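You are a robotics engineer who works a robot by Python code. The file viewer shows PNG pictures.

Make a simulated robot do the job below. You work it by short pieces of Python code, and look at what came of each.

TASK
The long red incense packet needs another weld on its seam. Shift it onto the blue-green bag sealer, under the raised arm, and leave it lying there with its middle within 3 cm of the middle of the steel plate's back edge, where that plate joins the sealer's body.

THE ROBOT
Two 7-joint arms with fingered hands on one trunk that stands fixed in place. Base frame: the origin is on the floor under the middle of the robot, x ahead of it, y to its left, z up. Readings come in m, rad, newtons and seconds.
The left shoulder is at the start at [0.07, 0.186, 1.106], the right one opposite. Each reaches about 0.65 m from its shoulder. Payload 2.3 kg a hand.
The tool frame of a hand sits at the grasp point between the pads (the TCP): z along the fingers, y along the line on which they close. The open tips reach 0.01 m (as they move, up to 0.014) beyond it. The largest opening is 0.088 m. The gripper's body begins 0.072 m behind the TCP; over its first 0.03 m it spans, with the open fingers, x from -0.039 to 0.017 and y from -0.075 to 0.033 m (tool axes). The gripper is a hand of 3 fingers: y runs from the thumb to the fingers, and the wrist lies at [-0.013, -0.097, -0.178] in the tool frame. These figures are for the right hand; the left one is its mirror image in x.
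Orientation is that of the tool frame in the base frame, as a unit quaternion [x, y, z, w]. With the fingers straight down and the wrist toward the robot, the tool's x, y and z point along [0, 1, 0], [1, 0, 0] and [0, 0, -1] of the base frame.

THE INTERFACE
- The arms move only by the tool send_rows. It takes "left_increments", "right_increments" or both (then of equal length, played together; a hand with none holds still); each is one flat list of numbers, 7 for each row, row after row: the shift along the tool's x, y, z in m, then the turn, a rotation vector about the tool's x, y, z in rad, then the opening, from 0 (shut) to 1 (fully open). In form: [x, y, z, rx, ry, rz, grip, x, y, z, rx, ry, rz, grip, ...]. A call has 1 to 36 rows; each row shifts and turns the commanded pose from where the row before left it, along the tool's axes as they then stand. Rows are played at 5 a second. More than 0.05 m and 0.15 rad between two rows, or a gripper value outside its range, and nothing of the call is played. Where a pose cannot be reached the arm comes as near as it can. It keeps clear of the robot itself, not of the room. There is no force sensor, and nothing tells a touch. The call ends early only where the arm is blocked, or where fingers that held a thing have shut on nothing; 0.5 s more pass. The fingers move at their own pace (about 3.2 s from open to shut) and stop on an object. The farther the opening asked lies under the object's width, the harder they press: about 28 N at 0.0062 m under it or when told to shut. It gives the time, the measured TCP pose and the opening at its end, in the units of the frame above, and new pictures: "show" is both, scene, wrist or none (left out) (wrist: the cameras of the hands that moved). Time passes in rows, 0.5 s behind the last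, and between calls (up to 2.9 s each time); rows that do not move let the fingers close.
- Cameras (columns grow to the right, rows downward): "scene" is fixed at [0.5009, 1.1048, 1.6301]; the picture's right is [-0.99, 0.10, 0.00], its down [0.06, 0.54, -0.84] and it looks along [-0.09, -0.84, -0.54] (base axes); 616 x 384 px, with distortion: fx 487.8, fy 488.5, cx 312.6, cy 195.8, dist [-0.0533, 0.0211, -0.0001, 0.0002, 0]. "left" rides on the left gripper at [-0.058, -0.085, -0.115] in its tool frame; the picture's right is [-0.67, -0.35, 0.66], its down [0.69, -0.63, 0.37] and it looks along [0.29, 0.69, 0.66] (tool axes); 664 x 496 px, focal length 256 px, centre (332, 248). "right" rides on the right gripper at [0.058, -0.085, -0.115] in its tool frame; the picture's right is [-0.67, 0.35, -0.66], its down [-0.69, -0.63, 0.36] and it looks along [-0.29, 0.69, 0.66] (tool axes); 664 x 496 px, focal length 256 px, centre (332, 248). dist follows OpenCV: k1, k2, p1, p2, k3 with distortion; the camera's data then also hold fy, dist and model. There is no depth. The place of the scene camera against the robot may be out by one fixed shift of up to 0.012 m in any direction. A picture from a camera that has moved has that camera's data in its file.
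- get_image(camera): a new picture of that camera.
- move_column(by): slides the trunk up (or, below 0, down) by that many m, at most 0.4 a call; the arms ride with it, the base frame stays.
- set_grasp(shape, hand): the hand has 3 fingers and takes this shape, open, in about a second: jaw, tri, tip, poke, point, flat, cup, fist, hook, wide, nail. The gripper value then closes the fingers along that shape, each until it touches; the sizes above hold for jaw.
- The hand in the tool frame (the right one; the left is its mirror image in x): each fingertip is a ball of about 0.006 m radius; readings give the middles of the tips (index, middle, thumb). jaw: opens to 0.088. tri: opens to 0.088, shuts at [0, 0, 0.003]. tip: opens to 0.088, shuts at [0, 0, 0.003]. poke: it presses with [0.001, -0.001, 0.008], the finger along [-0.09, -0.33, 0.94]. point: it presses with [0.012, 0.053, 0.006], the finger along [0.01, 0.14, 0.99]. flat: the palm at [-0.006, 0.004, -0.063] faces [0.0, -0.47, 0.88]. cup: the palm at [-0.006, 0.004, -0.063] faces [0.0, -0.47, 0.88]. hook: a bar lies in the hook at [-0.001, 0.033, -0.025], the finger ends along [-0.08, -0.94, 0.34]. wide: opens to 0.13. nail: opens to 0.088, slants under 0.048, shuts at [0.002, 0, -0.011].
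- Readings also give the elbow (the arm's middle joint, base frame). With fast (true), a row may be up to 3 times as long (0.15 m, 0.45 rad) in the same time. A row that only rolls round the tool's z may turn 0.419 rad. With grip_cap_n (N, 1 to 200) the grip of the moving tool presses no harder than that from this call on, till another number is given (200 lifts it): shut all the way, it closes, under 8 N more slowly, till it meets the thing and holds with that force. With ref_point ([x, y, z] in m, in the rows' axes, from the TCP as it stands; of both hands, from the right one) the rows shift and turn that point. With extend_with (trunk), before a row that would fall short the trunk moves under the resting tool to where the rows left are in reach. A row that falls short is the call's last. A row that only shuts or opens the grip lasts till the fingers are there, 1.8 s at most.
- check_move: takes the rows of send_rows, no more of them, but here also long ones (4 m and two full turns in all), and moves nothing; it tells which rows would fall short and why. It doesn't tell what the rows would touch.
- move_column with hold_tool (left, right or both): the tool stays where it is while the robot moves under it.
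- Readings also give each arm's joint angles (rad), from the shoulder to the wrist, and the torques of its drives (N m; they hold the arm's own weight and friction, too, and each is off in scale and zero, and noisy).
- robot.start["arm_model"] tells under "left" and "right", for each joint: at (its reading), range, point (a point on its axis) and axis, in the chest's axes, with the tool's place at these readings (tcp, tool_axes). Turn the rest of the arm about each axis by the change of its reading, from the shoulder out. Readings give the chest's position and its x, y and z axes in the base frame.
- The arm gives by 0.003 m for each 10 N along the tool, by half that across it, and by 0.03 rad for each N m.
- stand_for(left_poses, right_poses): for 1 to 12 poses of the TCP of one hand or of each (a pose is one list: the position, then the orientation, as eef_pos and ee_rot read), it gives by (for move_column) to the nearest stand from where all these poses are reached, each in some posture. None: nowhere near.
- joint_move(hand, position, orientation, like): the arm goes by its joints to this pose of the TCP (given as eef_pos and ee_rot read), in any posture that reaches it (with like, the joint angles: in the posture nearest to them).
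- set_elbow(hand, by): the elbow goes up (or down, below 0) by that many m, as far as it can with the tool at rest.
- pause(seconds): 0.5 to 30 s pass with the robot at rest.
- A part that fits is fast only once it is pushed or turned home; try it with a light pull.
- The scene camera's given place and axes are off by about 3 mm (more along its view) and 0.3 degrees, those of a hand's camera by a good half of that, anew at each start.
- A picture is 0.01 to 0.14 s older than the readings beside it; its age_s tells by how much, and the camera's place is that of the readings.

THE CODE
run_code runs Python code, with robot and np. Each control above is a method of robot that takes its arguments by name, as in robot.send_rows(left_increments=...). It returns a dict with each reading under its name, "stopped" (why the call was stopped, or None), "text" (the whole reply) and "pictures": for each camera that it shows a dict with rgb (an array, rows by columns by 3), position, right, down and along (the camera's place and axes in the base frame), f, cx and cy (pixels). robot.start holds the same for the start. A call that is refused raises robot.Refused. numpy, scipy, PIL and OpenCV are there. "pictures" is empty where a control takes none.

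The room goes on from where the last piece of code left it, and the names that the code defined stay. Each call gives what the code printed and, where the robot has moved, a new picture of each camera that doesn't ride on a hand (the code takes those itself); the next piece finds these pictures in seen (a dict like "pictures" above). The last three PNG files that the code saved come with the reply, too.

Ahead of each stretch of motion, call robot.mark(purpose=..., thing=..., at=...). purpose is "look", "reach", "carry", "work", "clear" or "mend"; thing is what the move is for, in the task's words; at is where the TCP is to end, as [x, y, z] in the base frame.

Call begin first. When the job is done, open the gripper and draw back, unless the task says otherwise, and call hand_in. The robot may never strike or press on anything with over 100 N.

Request:
begin()

```text
The code runs in /workdir/runs/start0.
t: 0.0
left_eef_pos: [0.3002, 0.3408, 1.0883]
left_ee_rot: [0.707, 0.707, 0.0, -0.001]
left_width: 0.0875
left_shape: jaw
left_fingertips: [[-0.0049, 0.0485, 0.0021], [0.0089, 0.0499, 0.0027], [-0.0007, -0.0497, 0.001]]
left_joint angles: [2.787, -0.239, -1.271, 2.066, -2.012, 1.201, 1.482]
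left_joint torques: [3.8, -1.48, -1.11, -2.84, 0.39, 0.09, 0.0]
left_elbow: [0.1559, 0.1517, 1.3169]
right_eef_pos: [0.4217, -0.2899, 1.1035]
right_ee_rot: [0.707, 0.707, 0.0, -0.001]
right_width: 0.0874
right_shape: jaw
right_fingertips: [[0.0052, 0.0489, 0.0015], [-0.0082, 0.0498, 0.0032], [-0.0006, -0.0505, 0.0016]]
right_joint angles: [2.496, 1.136, 1.161, 1.681, 1.669, 1.403, -2.628]
right_joint torques: [4.78, -2.93, 2.8, -1.03, -0.12, -0.36, 0.04]
right_elbow: [0.1477, -0.3864, 1.1937]
trunk travel left (down, up): [-0.664, 0.176]
chest position: [0.0033, -0.0011, 1.1067]
chest axes: [[1.0, 0.0004, -0.0034], [-0.0004, 1.0, 0.001], [0.0034, -0.001, 1.0]]
at 0 s; pictures: scene
```

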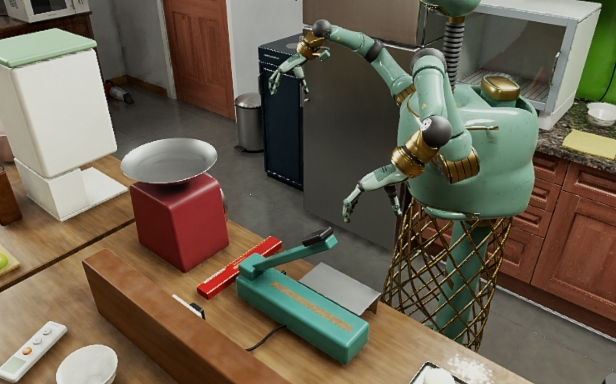

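```python
from PIL import Image
import json
def save(p,name,scale=1,box=None):
    im=Image.fromarray(p['rgb'] if isinstance(p,dict) else p)
    if box: im=im.crop(box)
    if scale!=1: im=im.resize((int(im.width*scale),int(im.height*scale)),Image.LANCZOS)
    im.save(name)
print(robot.start.keys())
S0=robot.get_image(camera='scene')
print(S0.keys())
print(S0['text'])
sc=S0['pictures']['scene']
print({k:v for k,v in sc.items() if k!='rgb'})
L0=robot.get_image(camera='left')['pictures']['left']
R0=robot.get_image(camera='right')['pictures']['right']
print({k:v for k,v in L0.items() if k!='rgb'})
print({k:v for k,v in R0.items() if k!='rgb'})
save(sc,'sc.png',5,(170,200,410,384))
save(L0,'l.png',1.5);save(R0,'r.png',1.5)
print(robot.start['arm_model'])
```

```text
dict_keys(['stopped', 'text', 't', 'left_eef_pos', 'left_ee_rot', 'left_width', 'left_shape', 'left_fingertips', 'left_joint angles', 'left_joint torques', 'left_elbow', 'right_eef_pos', 'right_ee_rot', 'right_width', 'right_shape', 'right_fingertips', 'right_joint angles', 'right_joint torques', 'right_elbow', 'trunk travel left (down, up)', 'chest position', 'chest axes', 'pictures', 'arm_model'])
dict_keys(['stopped', 'text', 'taken', 'pictures'])
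taken
{'position': array([0.5009, 1.1048, 1.6301]), 'right': array([-0.9946,  0.1038,  0.    ]), 'down': array([ 0.0559,  0.5352, -0.8429]), 'along': array([-0.0875, -0.8383, -0.5381]), 'f': 487.8, 'cx': 312.6, 'cy': 195.8, 'fy': 488.5, 'dist': array([-0.0533,  0.0211, -0.0001,  0.0002,  0.    ]), 'model': 'radial', 'age_s': 0.04}
{'position': array([0.215 , 0.2819, 1.2026]), 'right': array([-0.3473, -0.6687, -0.6574]), 'down': array([-0.6305,  0.6855, -0.3642]), 'along': array([ 0.6942,  0.288 , -0.6597]), 'f': 256.0, 'cx': 332.0, 'cy': 248.0, 'age_s': 0.039}
{'position': array([ 0.337 , -0.2327,  1.2179]), 'right': array([ 0.3476, -0.6709,  0.6551]), 'down': array([-0.6299, -0.6846, -0.3668]), 'along': array([ 0.6945, -0.2851, -0.6605]), 'f': 256.0, 'cx': 332.0, 'cy': 248.0, 'age_s': 0.035}
{'left': {'at': [2.78799, -0.23963, -1.27077, 2.06647, -2.01289, 1.20166, 1.48248], 'range': [[-1.15192, 2.96706], [-0.40143, 2.56563], [-2.56563, 2.56563], [0.03491, 2.51327], [-2.86234, 2.86234], [-2.00713, 2.00713], [-3.00197, 3.00197]], 'point': [[0.0662, 0.1333, -0.0002], [0.0662, 0.187, -0.0002], [0.0891, 0.1708, 0.0624], [0.1507, 0.1543, 0.2111], [0.1717, 0.2225, 0.2081], [0.1938, 0.3559, 0.1597], [0.2272, 0.3559, 0.116]], 'axis': [[0.0, -1.0, 0.001], [-0.9393, 0.0003, 0.3431], [-0.3333, 0.2364, -0.9127], [-0.8733, 0.2875, 0.3934], [-0.154, -0.9289, 0.3368], [-0.7914, -0.0881, -0.6049], [-0.6072, 0.0004, 0.7945]], 'slides': [False, False, False, False, False, False, False], 'tcp': [0.2919, 0.3431, -0.0175], 'tool_axes': [[0.0003, 1.0, -0.0002], [1.0, -0.0003, 0.0068], [0.0068, -0.0003, -1.0]]}, 'right': {'at': [2.49634, 1.13673, 1.16082, 1.6811, 1.66923, 1.40272, -2.62847], 'range': [[-1.15192, 2.96706], [-0.40143, 2.56563], [-2.56563, 2.56563], [0.03491, 2.51327], [-2.86234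, 2.86234], [-2.00713, 2.00713], [-3.00197, 3.00197]], 'point': [[0.0662, -0.1311, 0.0001], [0.0662, -0.1848, 0.0001], [0.0835, -0.2471, 0.0233], [0.1426, -0.3834, 0.0873], [0.2035, -0.3705, 0.1223], [0.3162, -0.3011, 0.178], [0.3496, -0.3011, 0.1342]], 'axis': [[0.0, -1.0, 0.001], [0.801, -0.0006, -0.5986], [0.2518, -0.9069, 0.3378], [-0.5181, 0.1685, 0.8385], [0.7847, 0.4837, 0.3877], [-0.3895, 0.8713, -0.2985], [0.6067, -0.0011, -0.795]], 'slides': [False, False, False, False, False, False, False], 'tcp': [0.4142, -0.2886, 0.0007], 'tool_axes': [[0.0008, 1.0, -0.0008], [1.0, -0.0008, 0.0061], [0.0061, -0.0008, -1.0]]}}
at 0 s; pictures: sc.png, l.png, r.png
```

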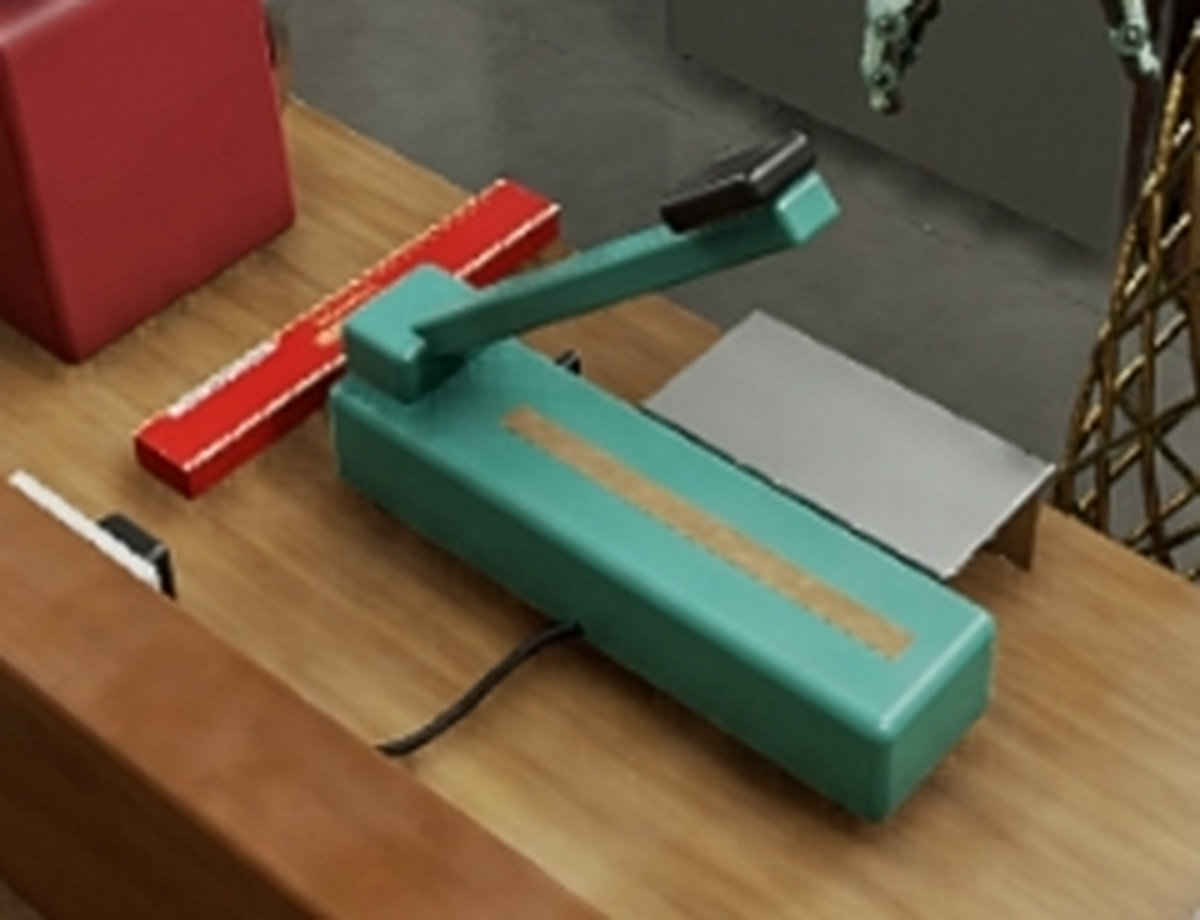

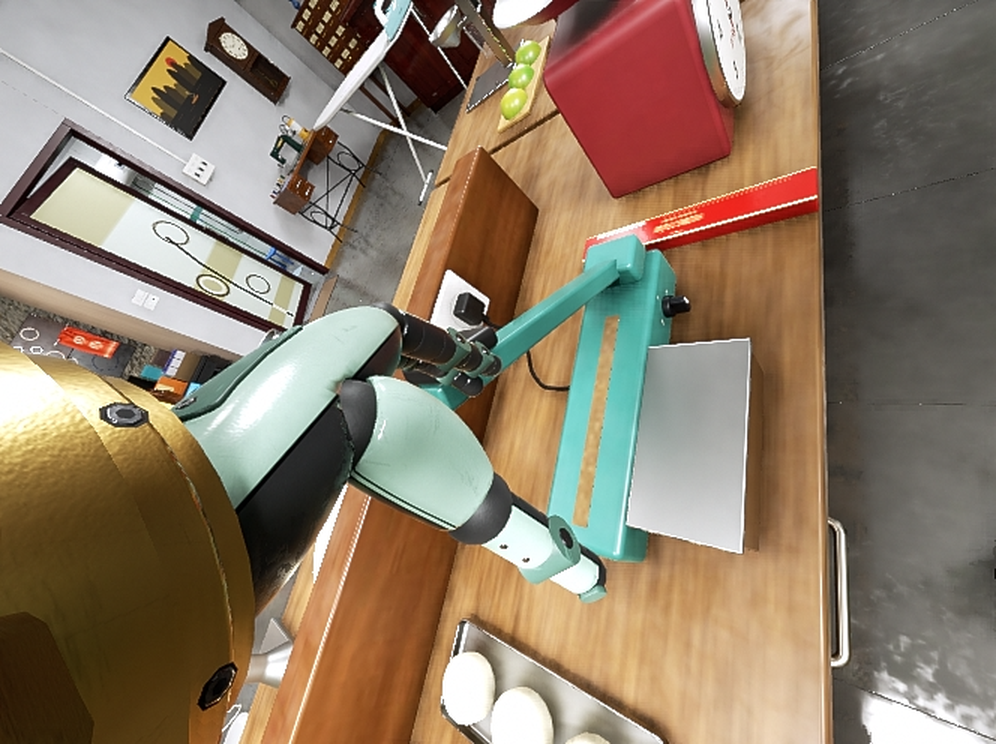

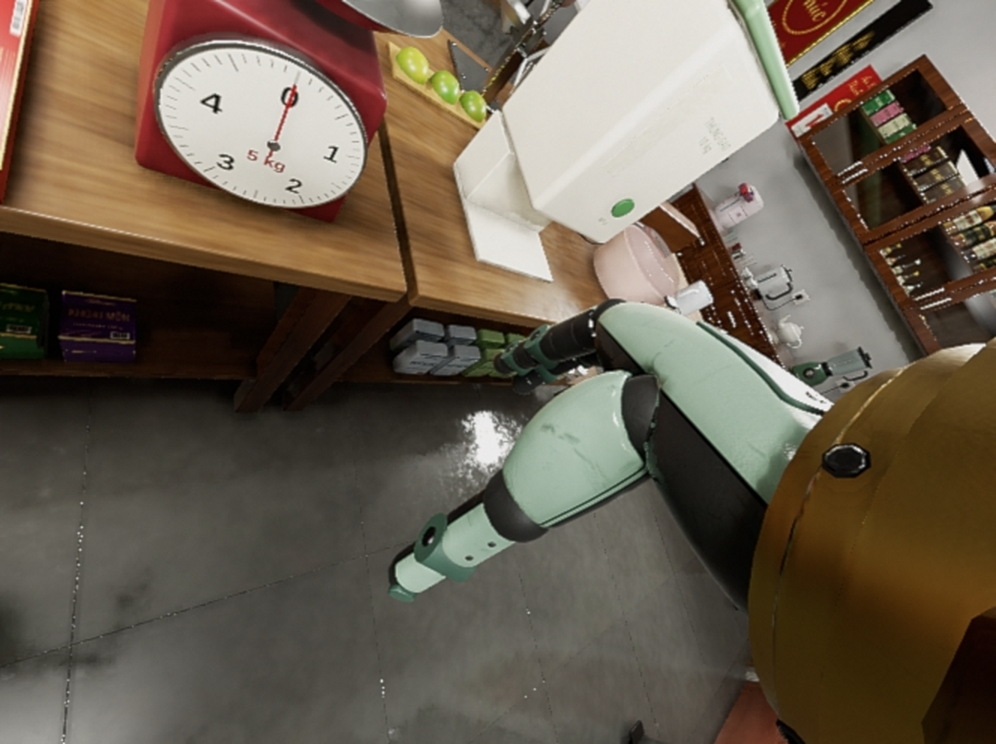

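```python
import cv2
from scipy.spatial.transform import Rotation as Rot
def ray(p,uv):
    u,v=uv
    fy=p.get('fy',p['f'])
    if 'dist' in p:
        K=np.array([[p['f'],0,p['cx']],[0,fy,p['cy']],[0,0,1]])
        x,y=cv2.undistortPoints(np.array([[[u,v]]],float),K,np.array(p['dist']))[0,0]
    else:
        x,y=(u-p['cx'])/p['f'],(v-p['cy'])/fy
    d=np.array(p['right'])*x+np.array(p['down'])*y+np.array(p['along'])
    return np.array(p['position']),d/np.linalg.norm(d)
def proj(p,P):
    P=np.atleast_2d(P)-np.array(p['position'])
    x=P@p['right']/(P@p['along']);y=P@p['down']/(P@p['along'])
    if 'dist' in p:
        k1,k2,p1,p2,k3=p['dist'];r2=x*x+y*y
        s=1+k1*r2+k2*r2**2+k3*r2**3
        x,y=x*s+2*p1*x*y+p2*(r2+2*x*x),y*s+p1*(r2+2*y*y)+2*p2*x*y
    return np.c_[p['cx']+p['f']*x,p['cy']+p.get('fy',p['f'])*y]
def tri(*obs):
    A=np.zeros((3,3));b=np.zeros(3);rs=[ray(p,uv) for p,uv in obs]
    for o,d in rs:
        M=np.eye(3)-np.outer(d,d);A+=M;b+=M@o
    P=np.linalg.solve(A,b)
    return P,[np.linalg.norm(np.cross(P-o,d)) for o,d in rs]
def onz(p,uv,z):
    o,d=ray(p,uv);return o+d*(z-o[2])/d[2]
from PIL import ImageDraw
def grid(p,name,box,scale,step=10,pts=None):
    im=Image.fromarray(p['rgb']).crop(box);im=im.resize((im.width*scale,im.height*scale),Image.BICUBIC)
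    d=ImageDraw.Draw(im)
    for u in range((box[0]//step+1)*step,box[2],step):
        x=(u-box[0]+.5)*scale;d.line([x,0,x,8],fill='yellow');d.text((x+2,8),str(u),fill='yellow')
    for v in range((box[1]//step+1)*step,box[3],step):
        y=(v-box[1]+.5)*scale;d.line([0,y,8,y],fill='yellow');d.text((10,y-4),str(v),fill='yellow')
    if pts is not None:
        for u,v in pts:
            x=(u-box[0]+.5)*scale;y=(v-box[1]+.5)*scale;d.ellipse([x-3,y-3,x+3,y+3],outline='blue')
    im.save(name)
grid(L0,'l1.png',(370,90,570,250),6)
grid(L0,'l2.png',(340,200,540,400),6)
grid(sc,'s1.png',(185,215,395,375),6)
```

```text
at 0 s; pictures: l1.png, l2.png, s1.png
```

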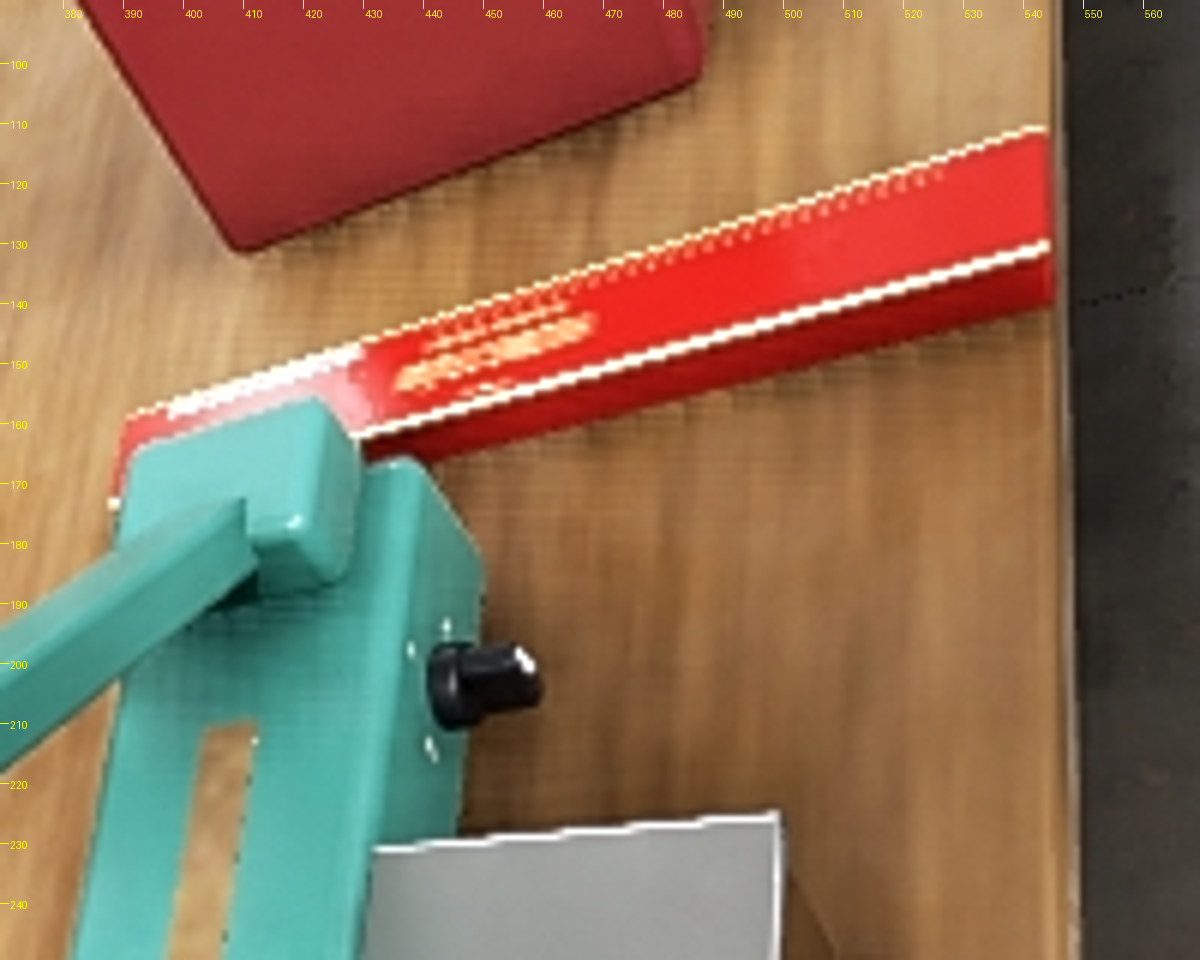

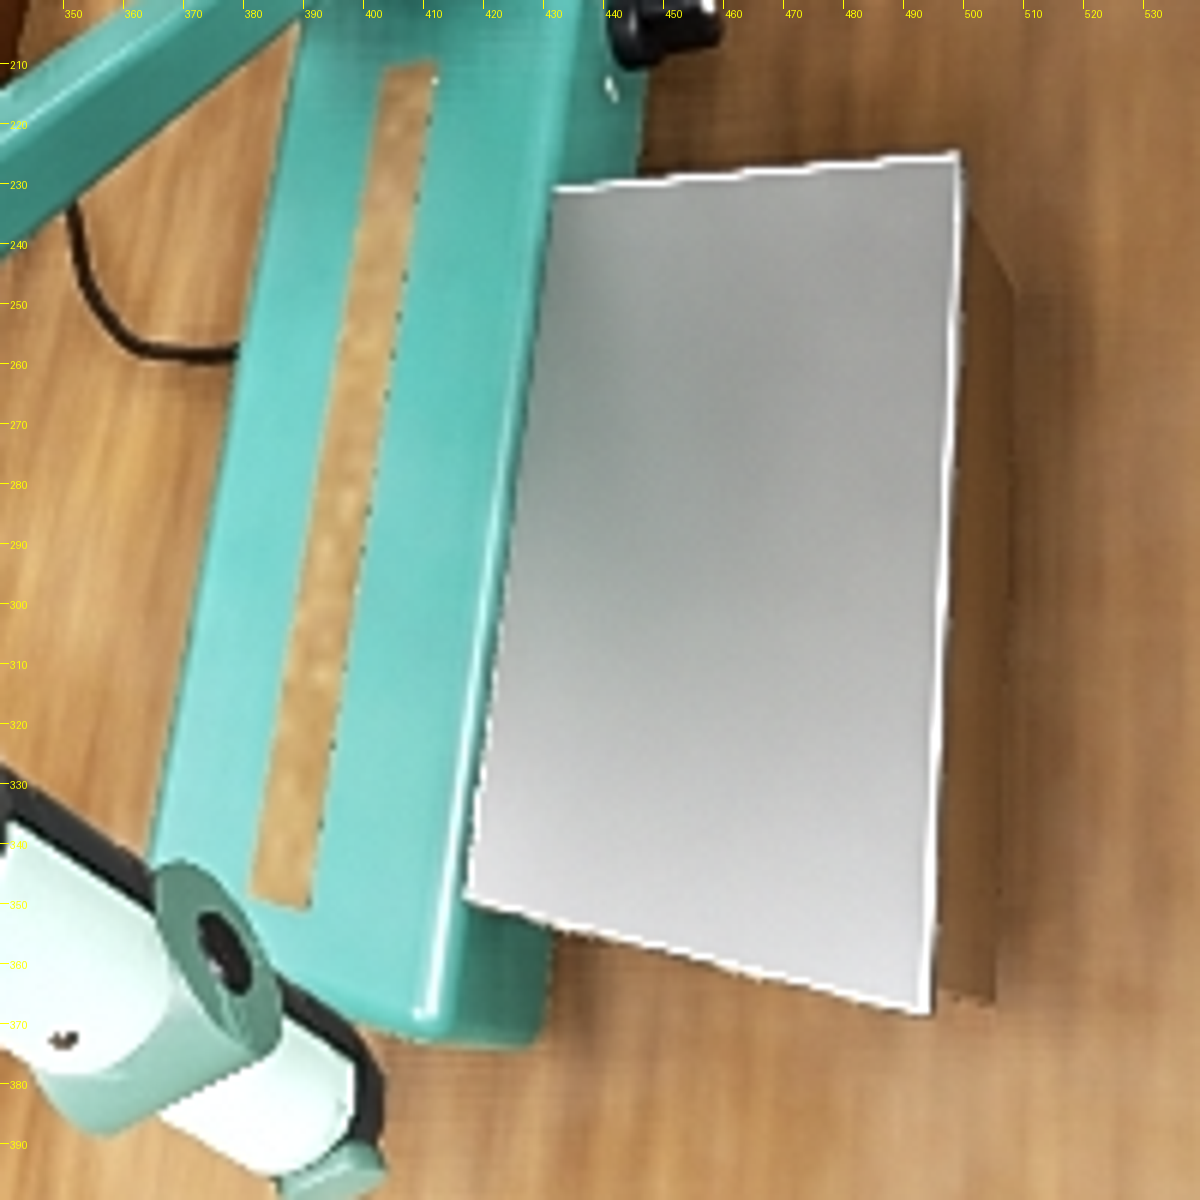

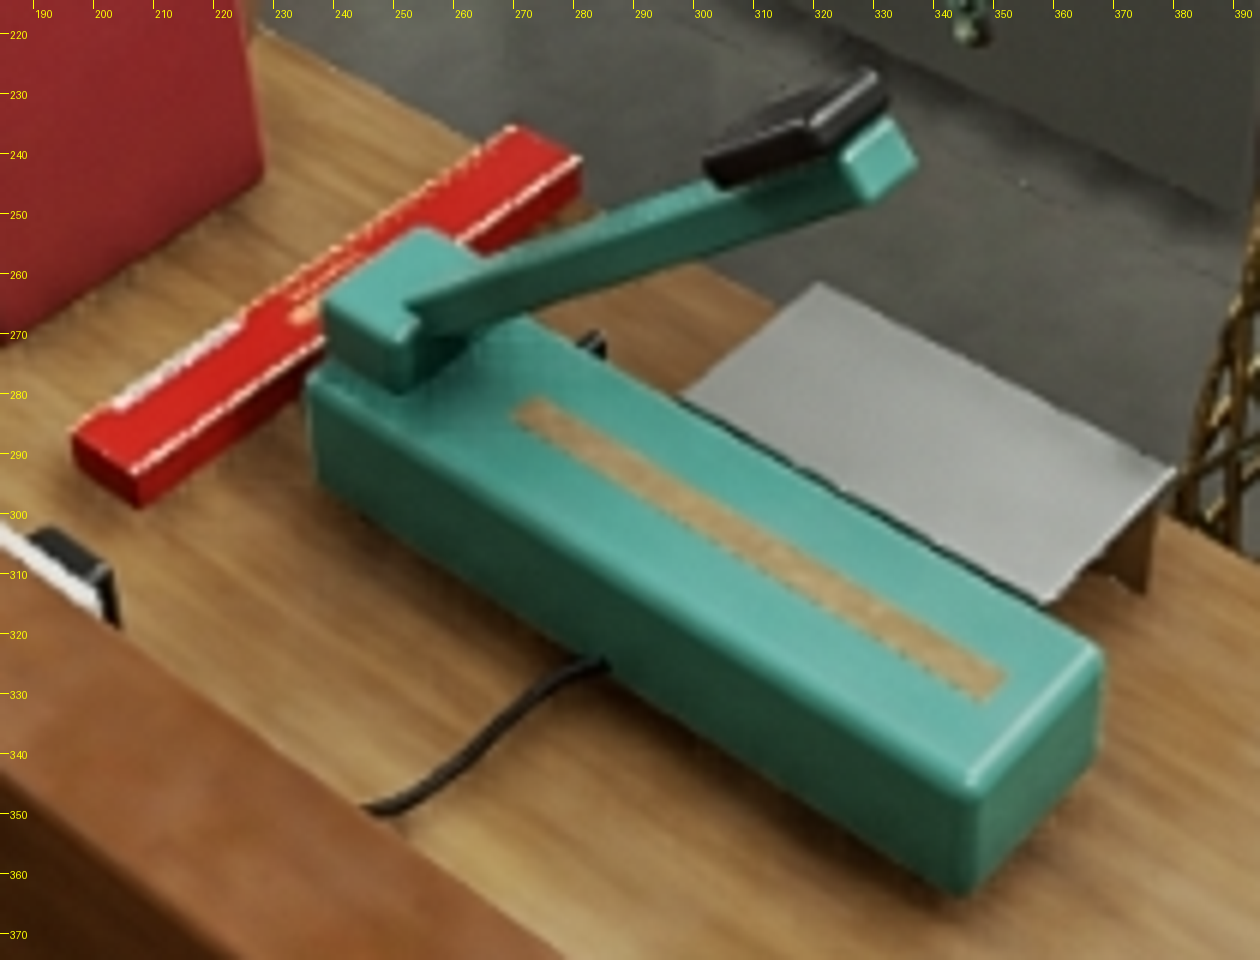

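```python
def s1(x,y): return (185+x/6-.5,215+y/6-.5)
def l1(x,y): return (370+x/6-.5,90+y/6-.5)
def l2(x,y): return (340+x/6-.5,200+y/6-.5)
pairs={
'plate_front_hinge':(s1(820,282),l2(960,152)),
'plate_front_free':(s1(1177,470),l2(931,1014)),
'plate_back_hinge':(s1(680,396),l2(553,188)),
'plate_back_free':(s1(1043,605),l2(465,899)),
'strip_h_back':(s1(508,417),l2(383,68)),
'strip_h_front':(s1(538,396),l2(437,60)),
'strip_f_back':(s1(983,703),l2(248,897)),
'strip_f_front':(s1(1008,677),l2(309,912)),
'leg_bottom_free':(s1(1146,597),l2(995,1004)),
'pk_near_far':(s1(514,124),l1(1047,126)),
'pk_near_sealer':(s1(582,158),l1(1050,246)),
'pk_back_far':(s1(72,430),l1(124,417)),
'pk_back_sealer':(s1(135,474),l1(110,505)),
'pk_near_sealer_bot':(s1(581,192),l1(1053,301)),
'scale_front_bot':(s1(263,180),l1(703,78)),
'hinge_top_near':(s1(424,226),l1(318,397)),
}
PT={}
for k,(a,b) in pairs.items():
    P,e=tri((sc,a),(L0,b));PT[k]=P;print(k,P.round(4),np.round(e,4))
```

```text
plate_front_hinge [0.3846 0.2128 0.8669] [0.0032 0.0032]
plate_front_free [0.2652 0.3308 0.8669] [0.0029 0.0029]
plate_back_hinge [0.4454 0.2733 0.8664] [0.0034 0.0034]
plate_back_free [0.3265 0.3918 0.8662] [0.0032 0.0032]
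strip_h_back [0.511  0.2809 0.8682] [0.0038 0.0038]
strip_h_front [0.4995 0.2698 0.8679] [0.0035 0.0035]
strip_f_back [0.355  0.4359 0.8682] [0.0036 0.0036]
strip_f_front [0.3443 0.4245 0.8672] [0.0037 0.0037]
leg_bottom_free [0.271  0.3292 0.7993] [0.0036 0.0036]
pk_near_far [0.5032 0.0362 0.8193] [0.005 0.005]
pk_near_sealer [0.4741 0.0648 0.8211] [0.0037 0.0037]
pk_back_far [0.6851 0.2224 0.8226] [0.004 0.004]
pk_back_sealer [0.6584 0.2485 0.8214] [0.004 0.004]
pk_near_sealer_bot [0.4749 0.0657 0.8021] [0.0043 0.0043]
scale_front_bot [0.6195 0.0382 0.7991] [0.0037 0.0037]
hinge_top_near [0.5405 0.2006 0.8972] [0.0039 0.0039]
at 0 s; pictures: none, as the robot has not moved
```

```python
st=robot.start
def pose(r,h='left'): return np.array(r[h+'_eef_pos']),Rot.from_quat(r[h+'_ee_rot'])
tips={}
for h in('left','right'):
    p,R=pose(st,h);tips[h]=p+R.apply(np.array(st[h+'_fingertips']))
    print(h,tips[h],proj(sc,tips[h]))
grid(sc,'a.png',(330,150,430,235),10,pts=proj(sc,tips['left']))
grid(sc,'b.png',(255,35,335,115),10,pts=proj(sc,tips['right']))
grid(R0,'c.png',(0,0,130,160),7,pts=proj(R0,np.array(list(PT.values()))))
print(proj(R0,np.array(list(PT.values()))))
```

```text
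left [[0.34869698 0.33590302 1.08612447]
 [0.35009614 0.34970386 1.08554201]
 [0.25049863 0.34010137 1.08736931]] [[349.3132818  215.57457315]
 [349.7774502  219.9490189 ]
 [399.12566916 213.26501731]]
right [[ 0.47059783 -0.28469783  1.10193819]
 [ 0.47149542 -0.29809542  1.10021797]
 [ 0.37119779 -0.29049779  1.10197058]] [[274.36473276  95.04663098]
 [273.92343629  93.99587757]
 [307.34627478  93.06284235]]
[[-6.19355597e+02 -1.34991282e+02]
 [-7.25134969e+03 -2.28985728e+03]
 [-5.02446980e+02 -2.00163923e+02]
 [-3.22625948e+03 -1.34253499e+03]
 [-3.07720707e+02 -1.66993142e+02]
 [-3.18356840e+02 -1.57541747e+02]
 [-2.92169513e+03 -1.40352997e+03]
 [-3.13831680e+03 -1.44470321e+03]
 [-2.11819675e+03 -4.41141336e+02]
 [ 6.74378219e+00  1.27115018e+02]
 [-5.49508439e+01  1.12210438e+02]
 [ 2.78298891e+01 -1.67383817e+01]
 [-1.45236075e+01 -3.63466910e+01]
 [-4.90394350e+01  1.23614467e+02]
 [ 1.00335497e+02  1.12239197e+02]
 [-1.47481120e+02 -9.45236581e+01]]
at 0 s; pictures: a.png, b.png, c.png
```

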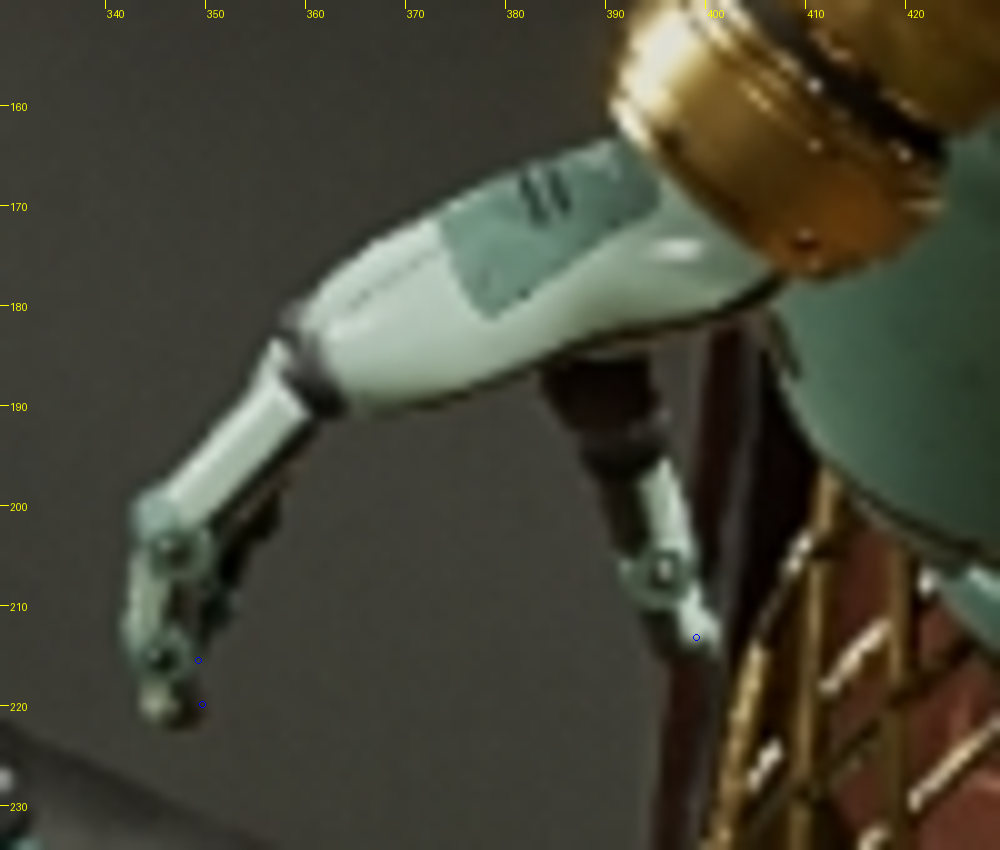

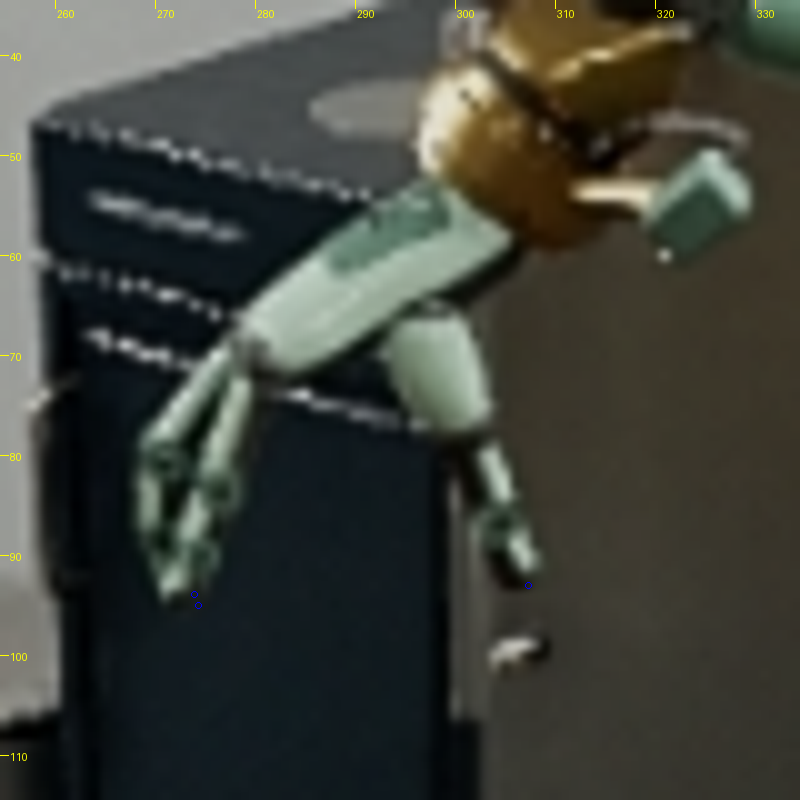

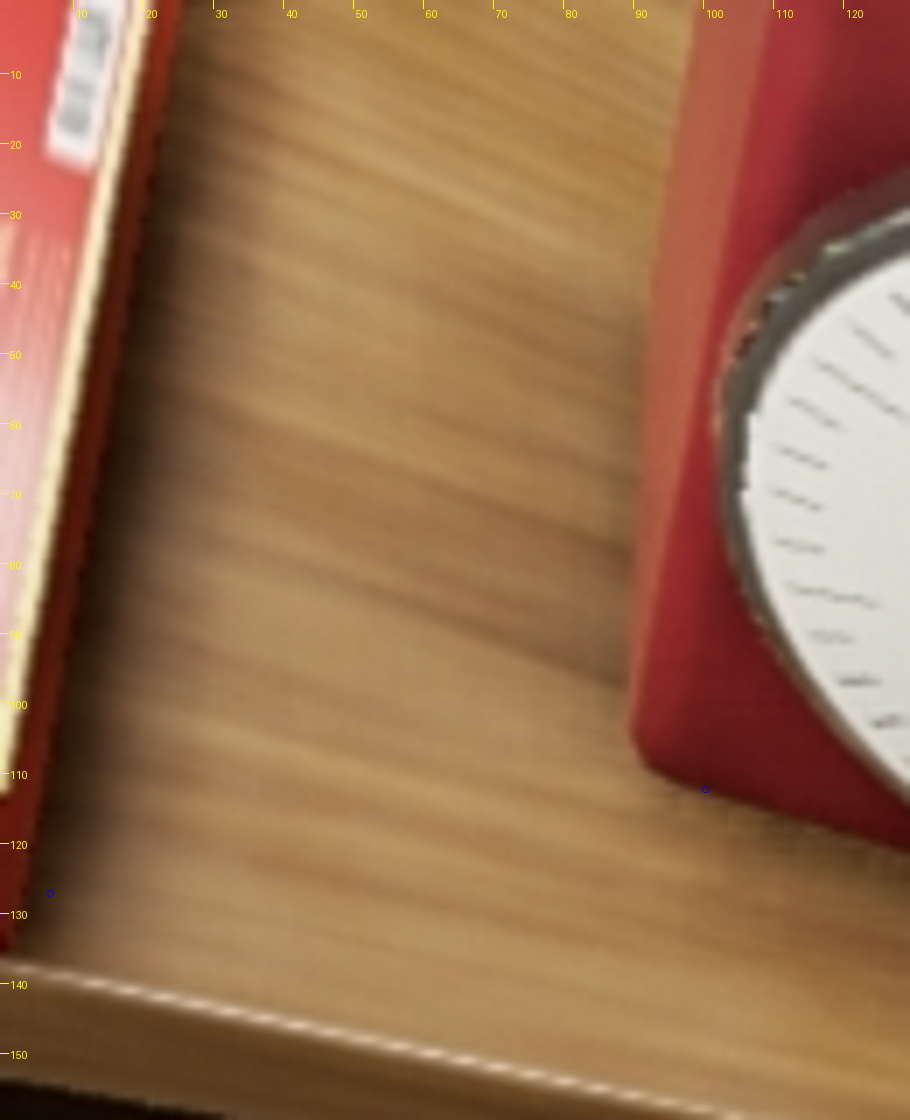

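```python
from scipy.optimize import least_squares
def adj(p,v):
    q=dict(p);R=Rot.from_rotvec(v[3:6])
    q['position']=np.array(p['position'])+v[:3]
    for k in('right','down','along'): q[k]=R.apply(p[k])
    return q
def c7(x,y): return (x/7-.5,y/7-.5)
obs={k:[('s',a),('l',b)] for k,(a,b) in pairs.items() if k not in('hinge_top_near',)}
obs['pk_near_far'].append(('r',c7(10,797)))
obs['scale_front_bot'].append(('r',c7(640,765)))
known=[(tips['left'][1],(346.6,219.3)),(tips['left'][2],(398,212.3)),(tips['right'][2],(305.8,91.3)),(tips['right'][0],(272.3,93))]
def bundle(cams,obs,known):
    ck=list(cams);pk=list(obs)
    x0=np.r_[np.zeros(6*len(ck)),np.concatenate([tri(*[(cams[c],uv) for c,uv in obs[k]])[0] for k in pk])]
    def f(x):
        C={c:adj(cams[c],x[6*i:6*i+6]) for i,c in enumerate(ck)};P=x[6*len(ck):].reshape(-1,3);r=[]
        for i,c in enumerate(ck):
            r+=list(x[6*i:6*i+3]/(0.007 if c=='s' else 0.002))+list(x[6*i+3:6*i+6]/(0.005 if c=='s' else 0.004))
        for k,p in zip(pk,P):
            for c,uv in obs[k]: r+=list((proj(C[c],p)[0]-uv)/(2 if 'scale' in k else 0.6))
        for p,uv in known: r+=list((proj(C['s'],p)[0]-uv)/1.0)
        return np.array(r)
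    s=least_squares(f,x0);x=s.x
    print('cost',s.cost,{c:x[6*i:6*i+6].round(4) for i,c in enumerate(ck)})
    return {c:adj(cams[c],x[6*i:6*i+6]) for i,c in enumerate(ck)},dict(zip(pk,x[6*len(ck):].reshape(-1,3))),{c:x[6*i:6*i+6] for i,c in enumerate(ck)}
C,PT,DV=bundle({'s':sc,'l':L0,'r':R0},obs,known)
W=PT['plate_back_free']-PT['plate_back_hinge']+PT['plate_front_free']-PT['plate_front_hinge'];W[2]=0;W/=np.linalg.norm(W)
U=np.array([W[1],-W[0],0]);Z=np.array([0,0,1.])
O=(PT['plate_back_free']+PT['plate_back_hinge'])/2
print('O',O,'U',U,'W',W)
def uw(P): P=np.array(P);return np.array([(P-O)@U,(P-O)@W,P[2]])
def xyz(u,w,z): return np.array([O[0],O[1],0])+u*U+w*W+z*Z
for k,P in PT.items(): print(k,P.round(4),uw(P).round(4))
def onu(p,uv,u):
    o,d=ray(p,uv);t=(u-(o-O)@U)/(d@U);return o+t*d
def onw(p,uv,w):
    o,d=ray(p,uv);t=(w-(o-O)@W)/(d@W);return o+t*d
us=uw((PT['strip_h_back']+PT['strip_f_front'])/2)[0]
print('strip u',us)
for n,q in {'tip centre':(878,160),'tip low mid':(894,182),'tip top mid':(865,136),'handle top mid':(843,95),'root top':(440,285)}.items(): print(n,uw(onu(C['s'],s1(*q),us)).round(3))
for n,q in {'body back free':(972,790),'body front free':(1100,650),'body back hinge':(306,380)}.items(): print(n,uw(onz(C['s'],s1(*q),O[2])).round(3))
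wt=uw(onu(C['s'],s1(843,95),us))[1]
for q in[(808,122),(878,68)]: print('handle',uw(onw(C['s'],s1(*q),wt)).round(3))
print('knob',uw(tri((C['s'],s1(598,335)),(C['l'],l1(525,655)))[0]))
print('hinge',uw(tri((C['s'],s1(424,226)),(C['l'],l1(318,397)))[0]))
grid(sc,'a.png',(110,125,250,285),6)
grid(L0,'b.png',(300,0,520,140),5)
grid(R0,'c.png',(80,0,320,160),5)
```

```text
cost 13.102242453490158 {'s': array([-0.0042, -0.0047, -0.0027,  0.0029,  0.0007, -0.0002]), 'l': array([ 0.0018,  0.0011,  0.0013, -0.0005, -0.0044,  0.0025]), 'r': array([-0.0032, -0.0007, -0.0013, -0.0024,  0.0049,  0.0032])}
O [0.38497639 0.33525332 0.86944332] U [0.70403486 0.71016542 0.        ] W [-0.71016542  0.70403486  0.        ]
plate_front_hinge [0.3838 0.2165 0.8707] [-0.0852 -0.0827  0.8707]
plate_front_free [0.2656 0.333  0.8683] [-0.0857  0.0832  0.8683]
plate_back_hinge [0.4438 0.2766 0.8704] [-3.000e-04 -8.310e-02  8.704e-01]
plate_back_free [0.3262 0.3939 0.8685] [3.000e-04 8.310e-02 8.685e-01]
strip_h_back [0.5084 0.2844 0.8726] [ 0.0508 -0.1234  0.8726]
strip_h_front [0.497  0.2734 0.8724] [ 0.0349 -0.1232  0.8724]
strip_f_back [0.3542 0.4378 0.8709] [0.0512 0.0941 0.8709]
strip_f_front [0.3436 0.4266 0.8697] [0.0357 0.0937 0.8697]
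leg_bottom_free [0.2711 0.3314 0.8011] [-0.0829  0.0782  0.8011]
pk_near_far [0.5008 0.0445 0.8261] [-0.1249 -0.2869  0.8261]
pk_near_sealer [0.4718 0.0719 0.8273] [-0.1259 -0.2471  0.8273]
pk_back_far [0.6802 0.2273 0.8286] [ 0.1312 -0.2856  0.8286]
pk_back_sealer [0.6539 0.2529 0.8271] [ 0.1309 -0.2489  0.8271]
pk_near_sealer_bot [0.4725 0.0728 0.8082] [-0.1248 -0.247   0.8082]
scale_front_bot [0.6101 0.0455 0.8017] [-0.0473 -0.3639  0.8017]
strip u 0.043213348737571454
tip centre [0.043 0.038 1.069]
tip low mid [0.043 0.045 1.063]
tip top mid [0.043 0.033 1.075]
handle top mid [0.043 0.024 1.087]
root top [ 0.043 -0.163  0.911]
body back free [0.083 0.112 0.869]
body front free [0.006 0.111 0.869]
body back hinge [ 0.082 -0.2    0.869]
handle [0.061 0.024 1.087]
handle [0.025 0.024 1.087]
knob [-0.02353683 -0.14496447  0.84962143]
hinge [ 0.01494384 -0.19944702  0.90200858]
at 0 s; pictures: a.png, b.png, c.png
```

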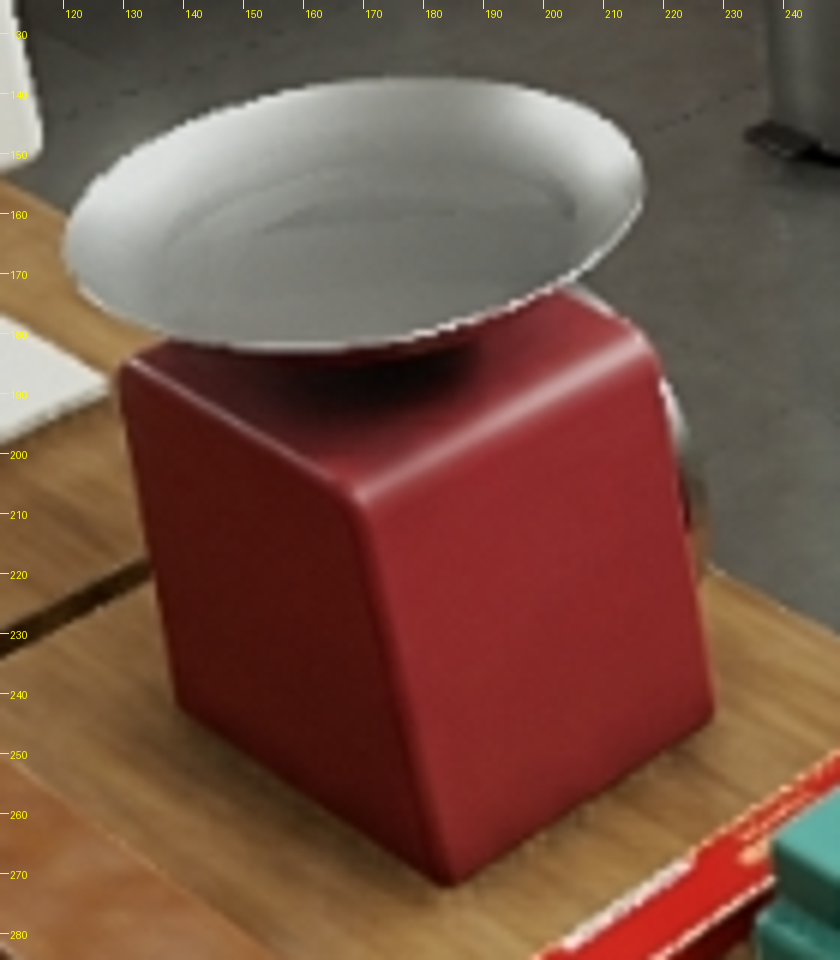

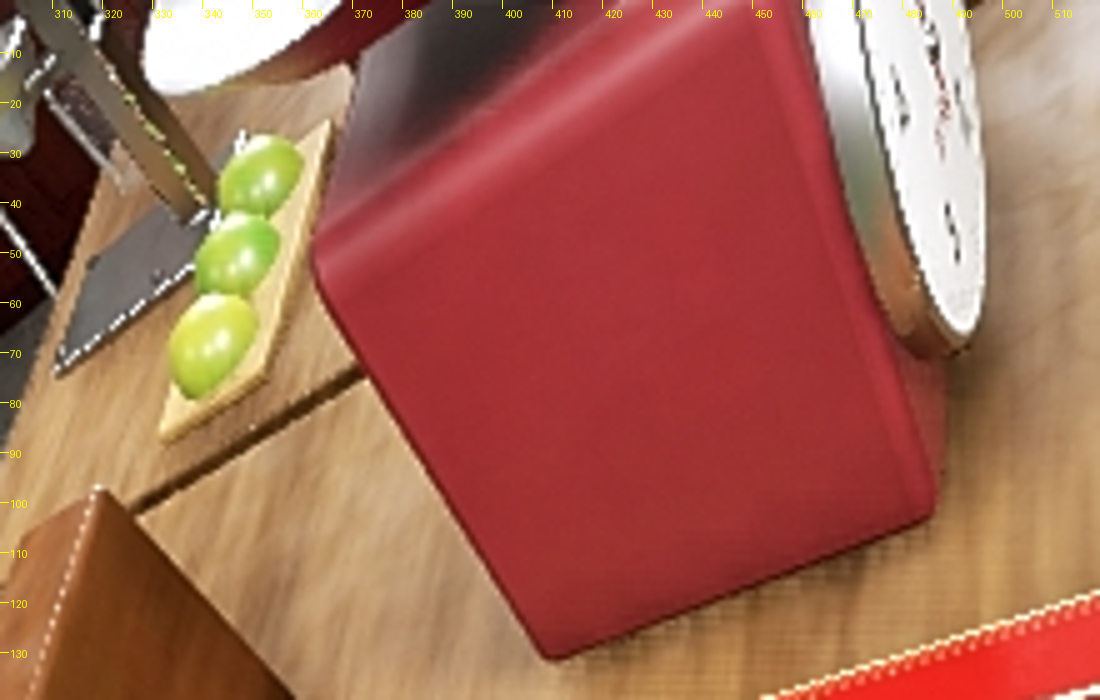

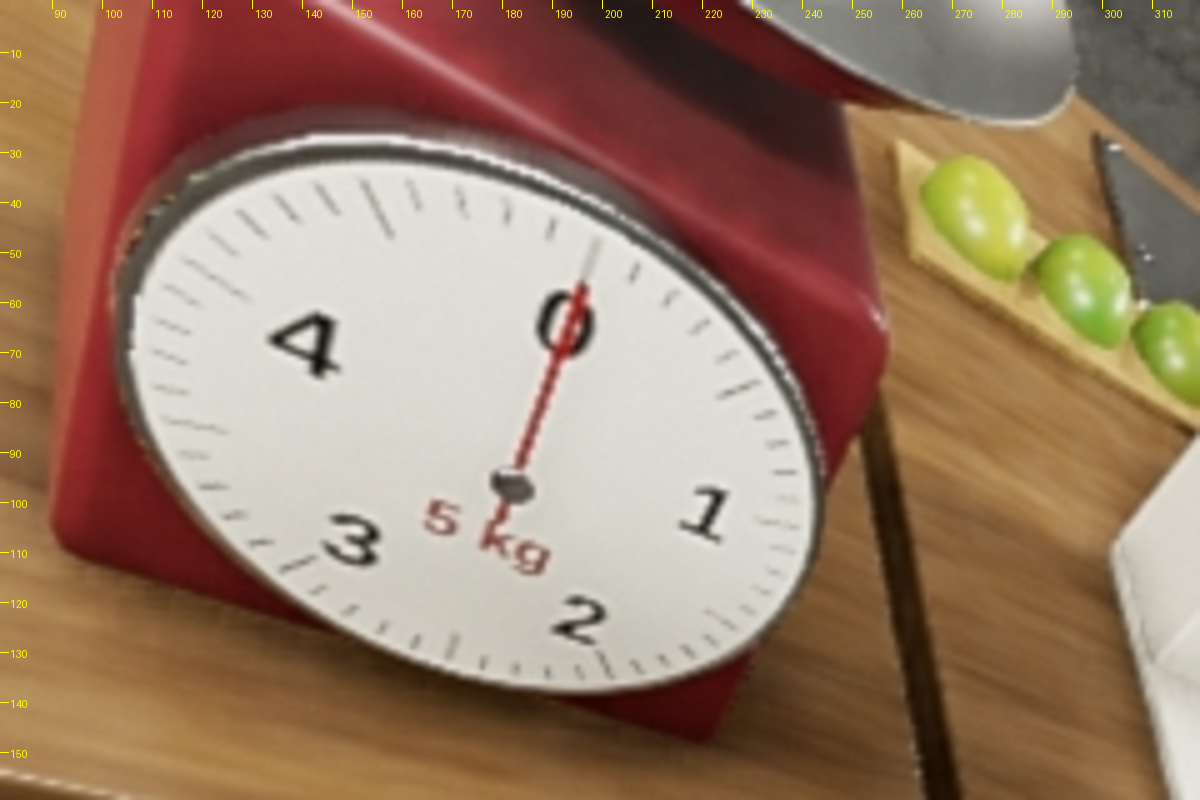

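```python
obs['pk_near_far']=obs['pk_near_far'][:2]
obs['scale_back_bot']=[('s',(110+452/6-.5,125+888/6-.5)),('l',(300+552/5-.5,660/5-.5))]
def bundle(cams,obs,known,extra=None):
    ck=list(cams);pk=list(obs)
    x0=np.r_[np.zeros(6*len(ck)),np.concatenate([tri(*[(cams[c],uv) for c,uv in obs[k]])[0] for k in pk])]
    def f(x):
        C={c:adj(cams[c],x[6*i:6*i+6]) for i,c in enumerate(ck)};P=x[6*len(ck):].reshape(-1,3);r=[]
        for i,c in enumerate(ck):
            r+=list(x[6*i:6*i+3]/(0.007 if c=='s' else 0.002))+list(x[6*i+3:6*i+6]/(0.005 if c=='s' else 0.004))
        for k,p in zip(pk,P):
            for c,uv in obs[k]: r+=list((proj(C[c],p)[0]-uv)/(4 if 'scale' in k else 0.6))
        for p,uv in known: r+=list((proj(C['s'],p)[0]-uv)/1.0)
        if extra: r+=extra(dict(zip(pk,P)),C)
        return np.array(r)
    s=least_squares(f,x0);x=s.x
    print('cost',s.cost,{c:x[6*i:6*i+6].round(4) for i,c in enumerate(ck)})
    return {c:adj(cams[c],x[6*i:6*i+6]) for i,c in enumerate(ck)},dict(zip(pk,x[6*len(ck):].reshape(-1,3))),{c:x[6*i:6*i+6] for i,c in enumerate(ck)}
def extra(P,C):
    r=[]
    for g in([k for k in P if k.startswith('plate')],[k for k in P if k.startswith('strip')],['pk_near_far','pk_near_sealer','pk_back_far','pk_back_sealer'],['leg_bottom_free','pk_near_sealer_bot']):
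        z=np.array([P[k][2] for k in g]);r+=list((z-z.mean())/0.0004)
    q=P['pk_near_far'].copy();q[2]=P['pk_near_sealer_bot'][2]
    r+=list((proj(C['r'],q)[0]-c7(12,955))/1.5)
    return r
C,PT,DV=bundle({'s':sc,'l':L0,'r':R0},obs,known,extra)
W=PT['plate_back_free']-PT['plate_back_hinge']+PT['plate_front_free']-PT['plate_front_hinge'];W[2]=0;W/=np.linalg.norm(W)
U=np.array([W[1],-W[0],0]);O=(PT['plate_back_free']+PT['plate_back_hinge'])/2
np.set_printoptions(suppress=True,precision=4,linewidth=150)
print('O',O,'U',U,'W',W)
for k,P in PT.items(): print(k,P,uw(P))
# scale's pan
for z in(1.0,1.02,1.04):
    rim=np.array([uw(onz(C['s'],(110+x/6-.5,125+y/6-.5),z)) for x,y in[(62,245),(300,352),(560,287),(646,185),(420,76),(200,117),(160,335)]])
    s=least_squares(lambda c:np.hypot(rim[:,0]-c[0],rim[:,1]-c[1])-c[2],[0,-.4,.1]);print(z,s.x)
print('scale far',uw(onz(C['s'],(110+176/6-.5,125+705/6-.5),0.803)))
# riser front foot
for q in[(538/1.5,210/1.5),(410/1.5,740/1.5)]: print('riser',uw(onz(C['l'],q,0.803)))
print('plug',uw(tri((C['s'],s1(108,563)),(C['l'],(470/1.5,296/1.5)))[0]))
print('edge',uw(onz(C['l'],l1(1060,300),0.803)))
def Rtool(tilt=0,pitch=0,yaw=0):
    R=Rot.from_matrix(np.c_[U,-W,-Z])
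    return Rot.from_rotvec(Z*np.radians(yaw))*R*Rot.from_rotvec([0,np.radians(tilt),0])*Rot.from_rotvec([np.radians(pitch),0,0])
print(Rtool(20).as_matrix())
def rows_from(p,R,wps):
    out=[]
    for q,S,g in wps:
        out+=list(R.inv().apply(q-p))+list((R.inv()*S).as_rotvec())+[g];p,R=q,S
    return [float(v) for v in out]
p0,Rq0=pose(st)
print('start',uw(p0))
for t in(0,15,25):
    wps=[(xyz(-.09,-.2,.97),Rtool(t),.8),(xyz(-.04,-.272,.88),Rtool(t),.8),(xyz(-.035,-.272,.817),Rtool(t),.8),(xyz(-.06,-.272,.9),Rtool(t),.8),(xyz(-.18,-.272,.9),Rtool(t),.8),(xyz(-.18,0,.9),Rtool(t),.8),(xyz(-.04,0,.883),Rtool(t),.8)]
    print(t,robot.check_move(left_increments=rows_from(p0,Rq0,wps))['text'])
```

```text
cost 5.364789590978397 {'s': array([-0.0032, -0.004 , -0.0014,  0.0043,  0.0048,  0.0009]), 'l': array([ 0.0003, -0.    ,  0.0005, -0.0013,  0.0002, -0.0025]), 'r': array([-0.0002, -0.0001, -0.0001, -0.0004,  0.0005,  0.0001])}
O [0.383  0.3331 0.8664] U [0.7056 0.7086 0.    ] W [-0.7086  0.7056  0.    ]
plate_front_hinge [0.3818 0.2136 0.8664] [-0.0855 -0.0835  0.8664]
plate_front_free [0.2629 0.3314 0.8664] [-0.086   0.0839  0.8664]
plate_back_hinge [0.4422 0.274  0.8664] [-0.0002 -0.0837  0.8664]
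plate_back_free [0.3239 0.3923 0.8663] [0.0002 0.0837 0.8663]
strip_h_back [0.5073 0.2815 0.868 ] [ 0.0511 -0.1245  0.868 ]
strip_h_front [0.4958 0.2705 0.868 ] [ 0.0352 -0.1242  0.868 ]
strip_f_back [0.3523 0.4363 0.868 ] [0.0514 0.0946 0.868 ]
strip_f_front [0.3414 0.4249 0.8679] [0.0357 0.0943 0.8679]
leg_bottom_free [0.268  0.3299 0.8   ] [-0.0835  0.0792  0.8   ]
pk_near_far [0.4978 0.0401 0.8213] [-0.1267 -0.2881  0.8213]
pk_near_sealer [0.4703 0.0668 0.8214] [-0.1272 -0.2498  0.8214]
pk_back_far [0.6807 0.2228 0.8214] [ 0.1319 -0.2888  0.8214]
pk_back_sealer [0.6536 0.2492 0.8214] [ 0.1314 -0.251   0.8214]
pk_near_sealer_bot [0.4718 0.0667 0.8002] [-0.1261 -0.2509  0.8002]
scale_front_bot [0.6105 0.0436 0.8031] [-0.0447 -0.3655  0.8031]
scale_back_bot [0.7186 0.1493 0.8034] [ 0.1065 -0.3675  0.8034]
1.0 [-0.0358 -0.5691  0.1293]
1.02 [-0.0148 -0.5364  0.1252]
1.04 [ 0.0063 -0.5036  0.1211]
scale far [ 0.1082 -0.5634  0.803 ]
riser [ 0.2626 -0.4093  0.803 ]
riser [0.2635 0.3861 0.803 ]
plug [ 0.2232 -0.1471  0.9213]
edge [-0.1274 -0.2484  0.803 ]
[[ 0.6631  0.7086  0.2413]
 [ 0.6659 -0.7056  0.2424]
 [ 0.342   0.     -0.9397]]
start [-0.053   0.0641  1.0883]
0 left hand would fall short: row 6 (row 6: joint 4 at its end (1 is at the shoulder); short by 0.066 m and 0.0 rad; another posture of the arm reaches the last pose; with extend_with the robot looks for a place from which the rows are in reach)
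left fingertips at the last pose, as now bent (base frame): [[0.384, 0.268, 0.88], [0.395, 0.277, 0.879], [0.318, 0.341, 0.881]]
15 left hand would fall short: row 5, 6, 7 (row 5: the arm would meet the robot's body; short by 0.045 m and 0.0 rad; another posture of the arm reaches the last pose; with extend_with the robot looks for a place from which the rows are in reach)
left fingertips at the last pose, as now bent (base frame): [[0.385, 0.268, 0.879], [0.395, 0.277, 0.882], [0.318, 0.341, 0.881]]
25 left hand would fall short: row 5, 6, 7 (row 5: the arm would meet the robot's body; short by 0.095 m and 0.0 rad; another posture of the arm reaches the last pose; with extend_with the robot looks for a place from which the rows are in reach)
left fingertips at the last pose, as now bent (base frame): [[0.385, 0.269, 0.878], [0.395, 0.277, 0.883], [0.318, 0.341, 0.881]]
at 0 s; pictures: scene
```

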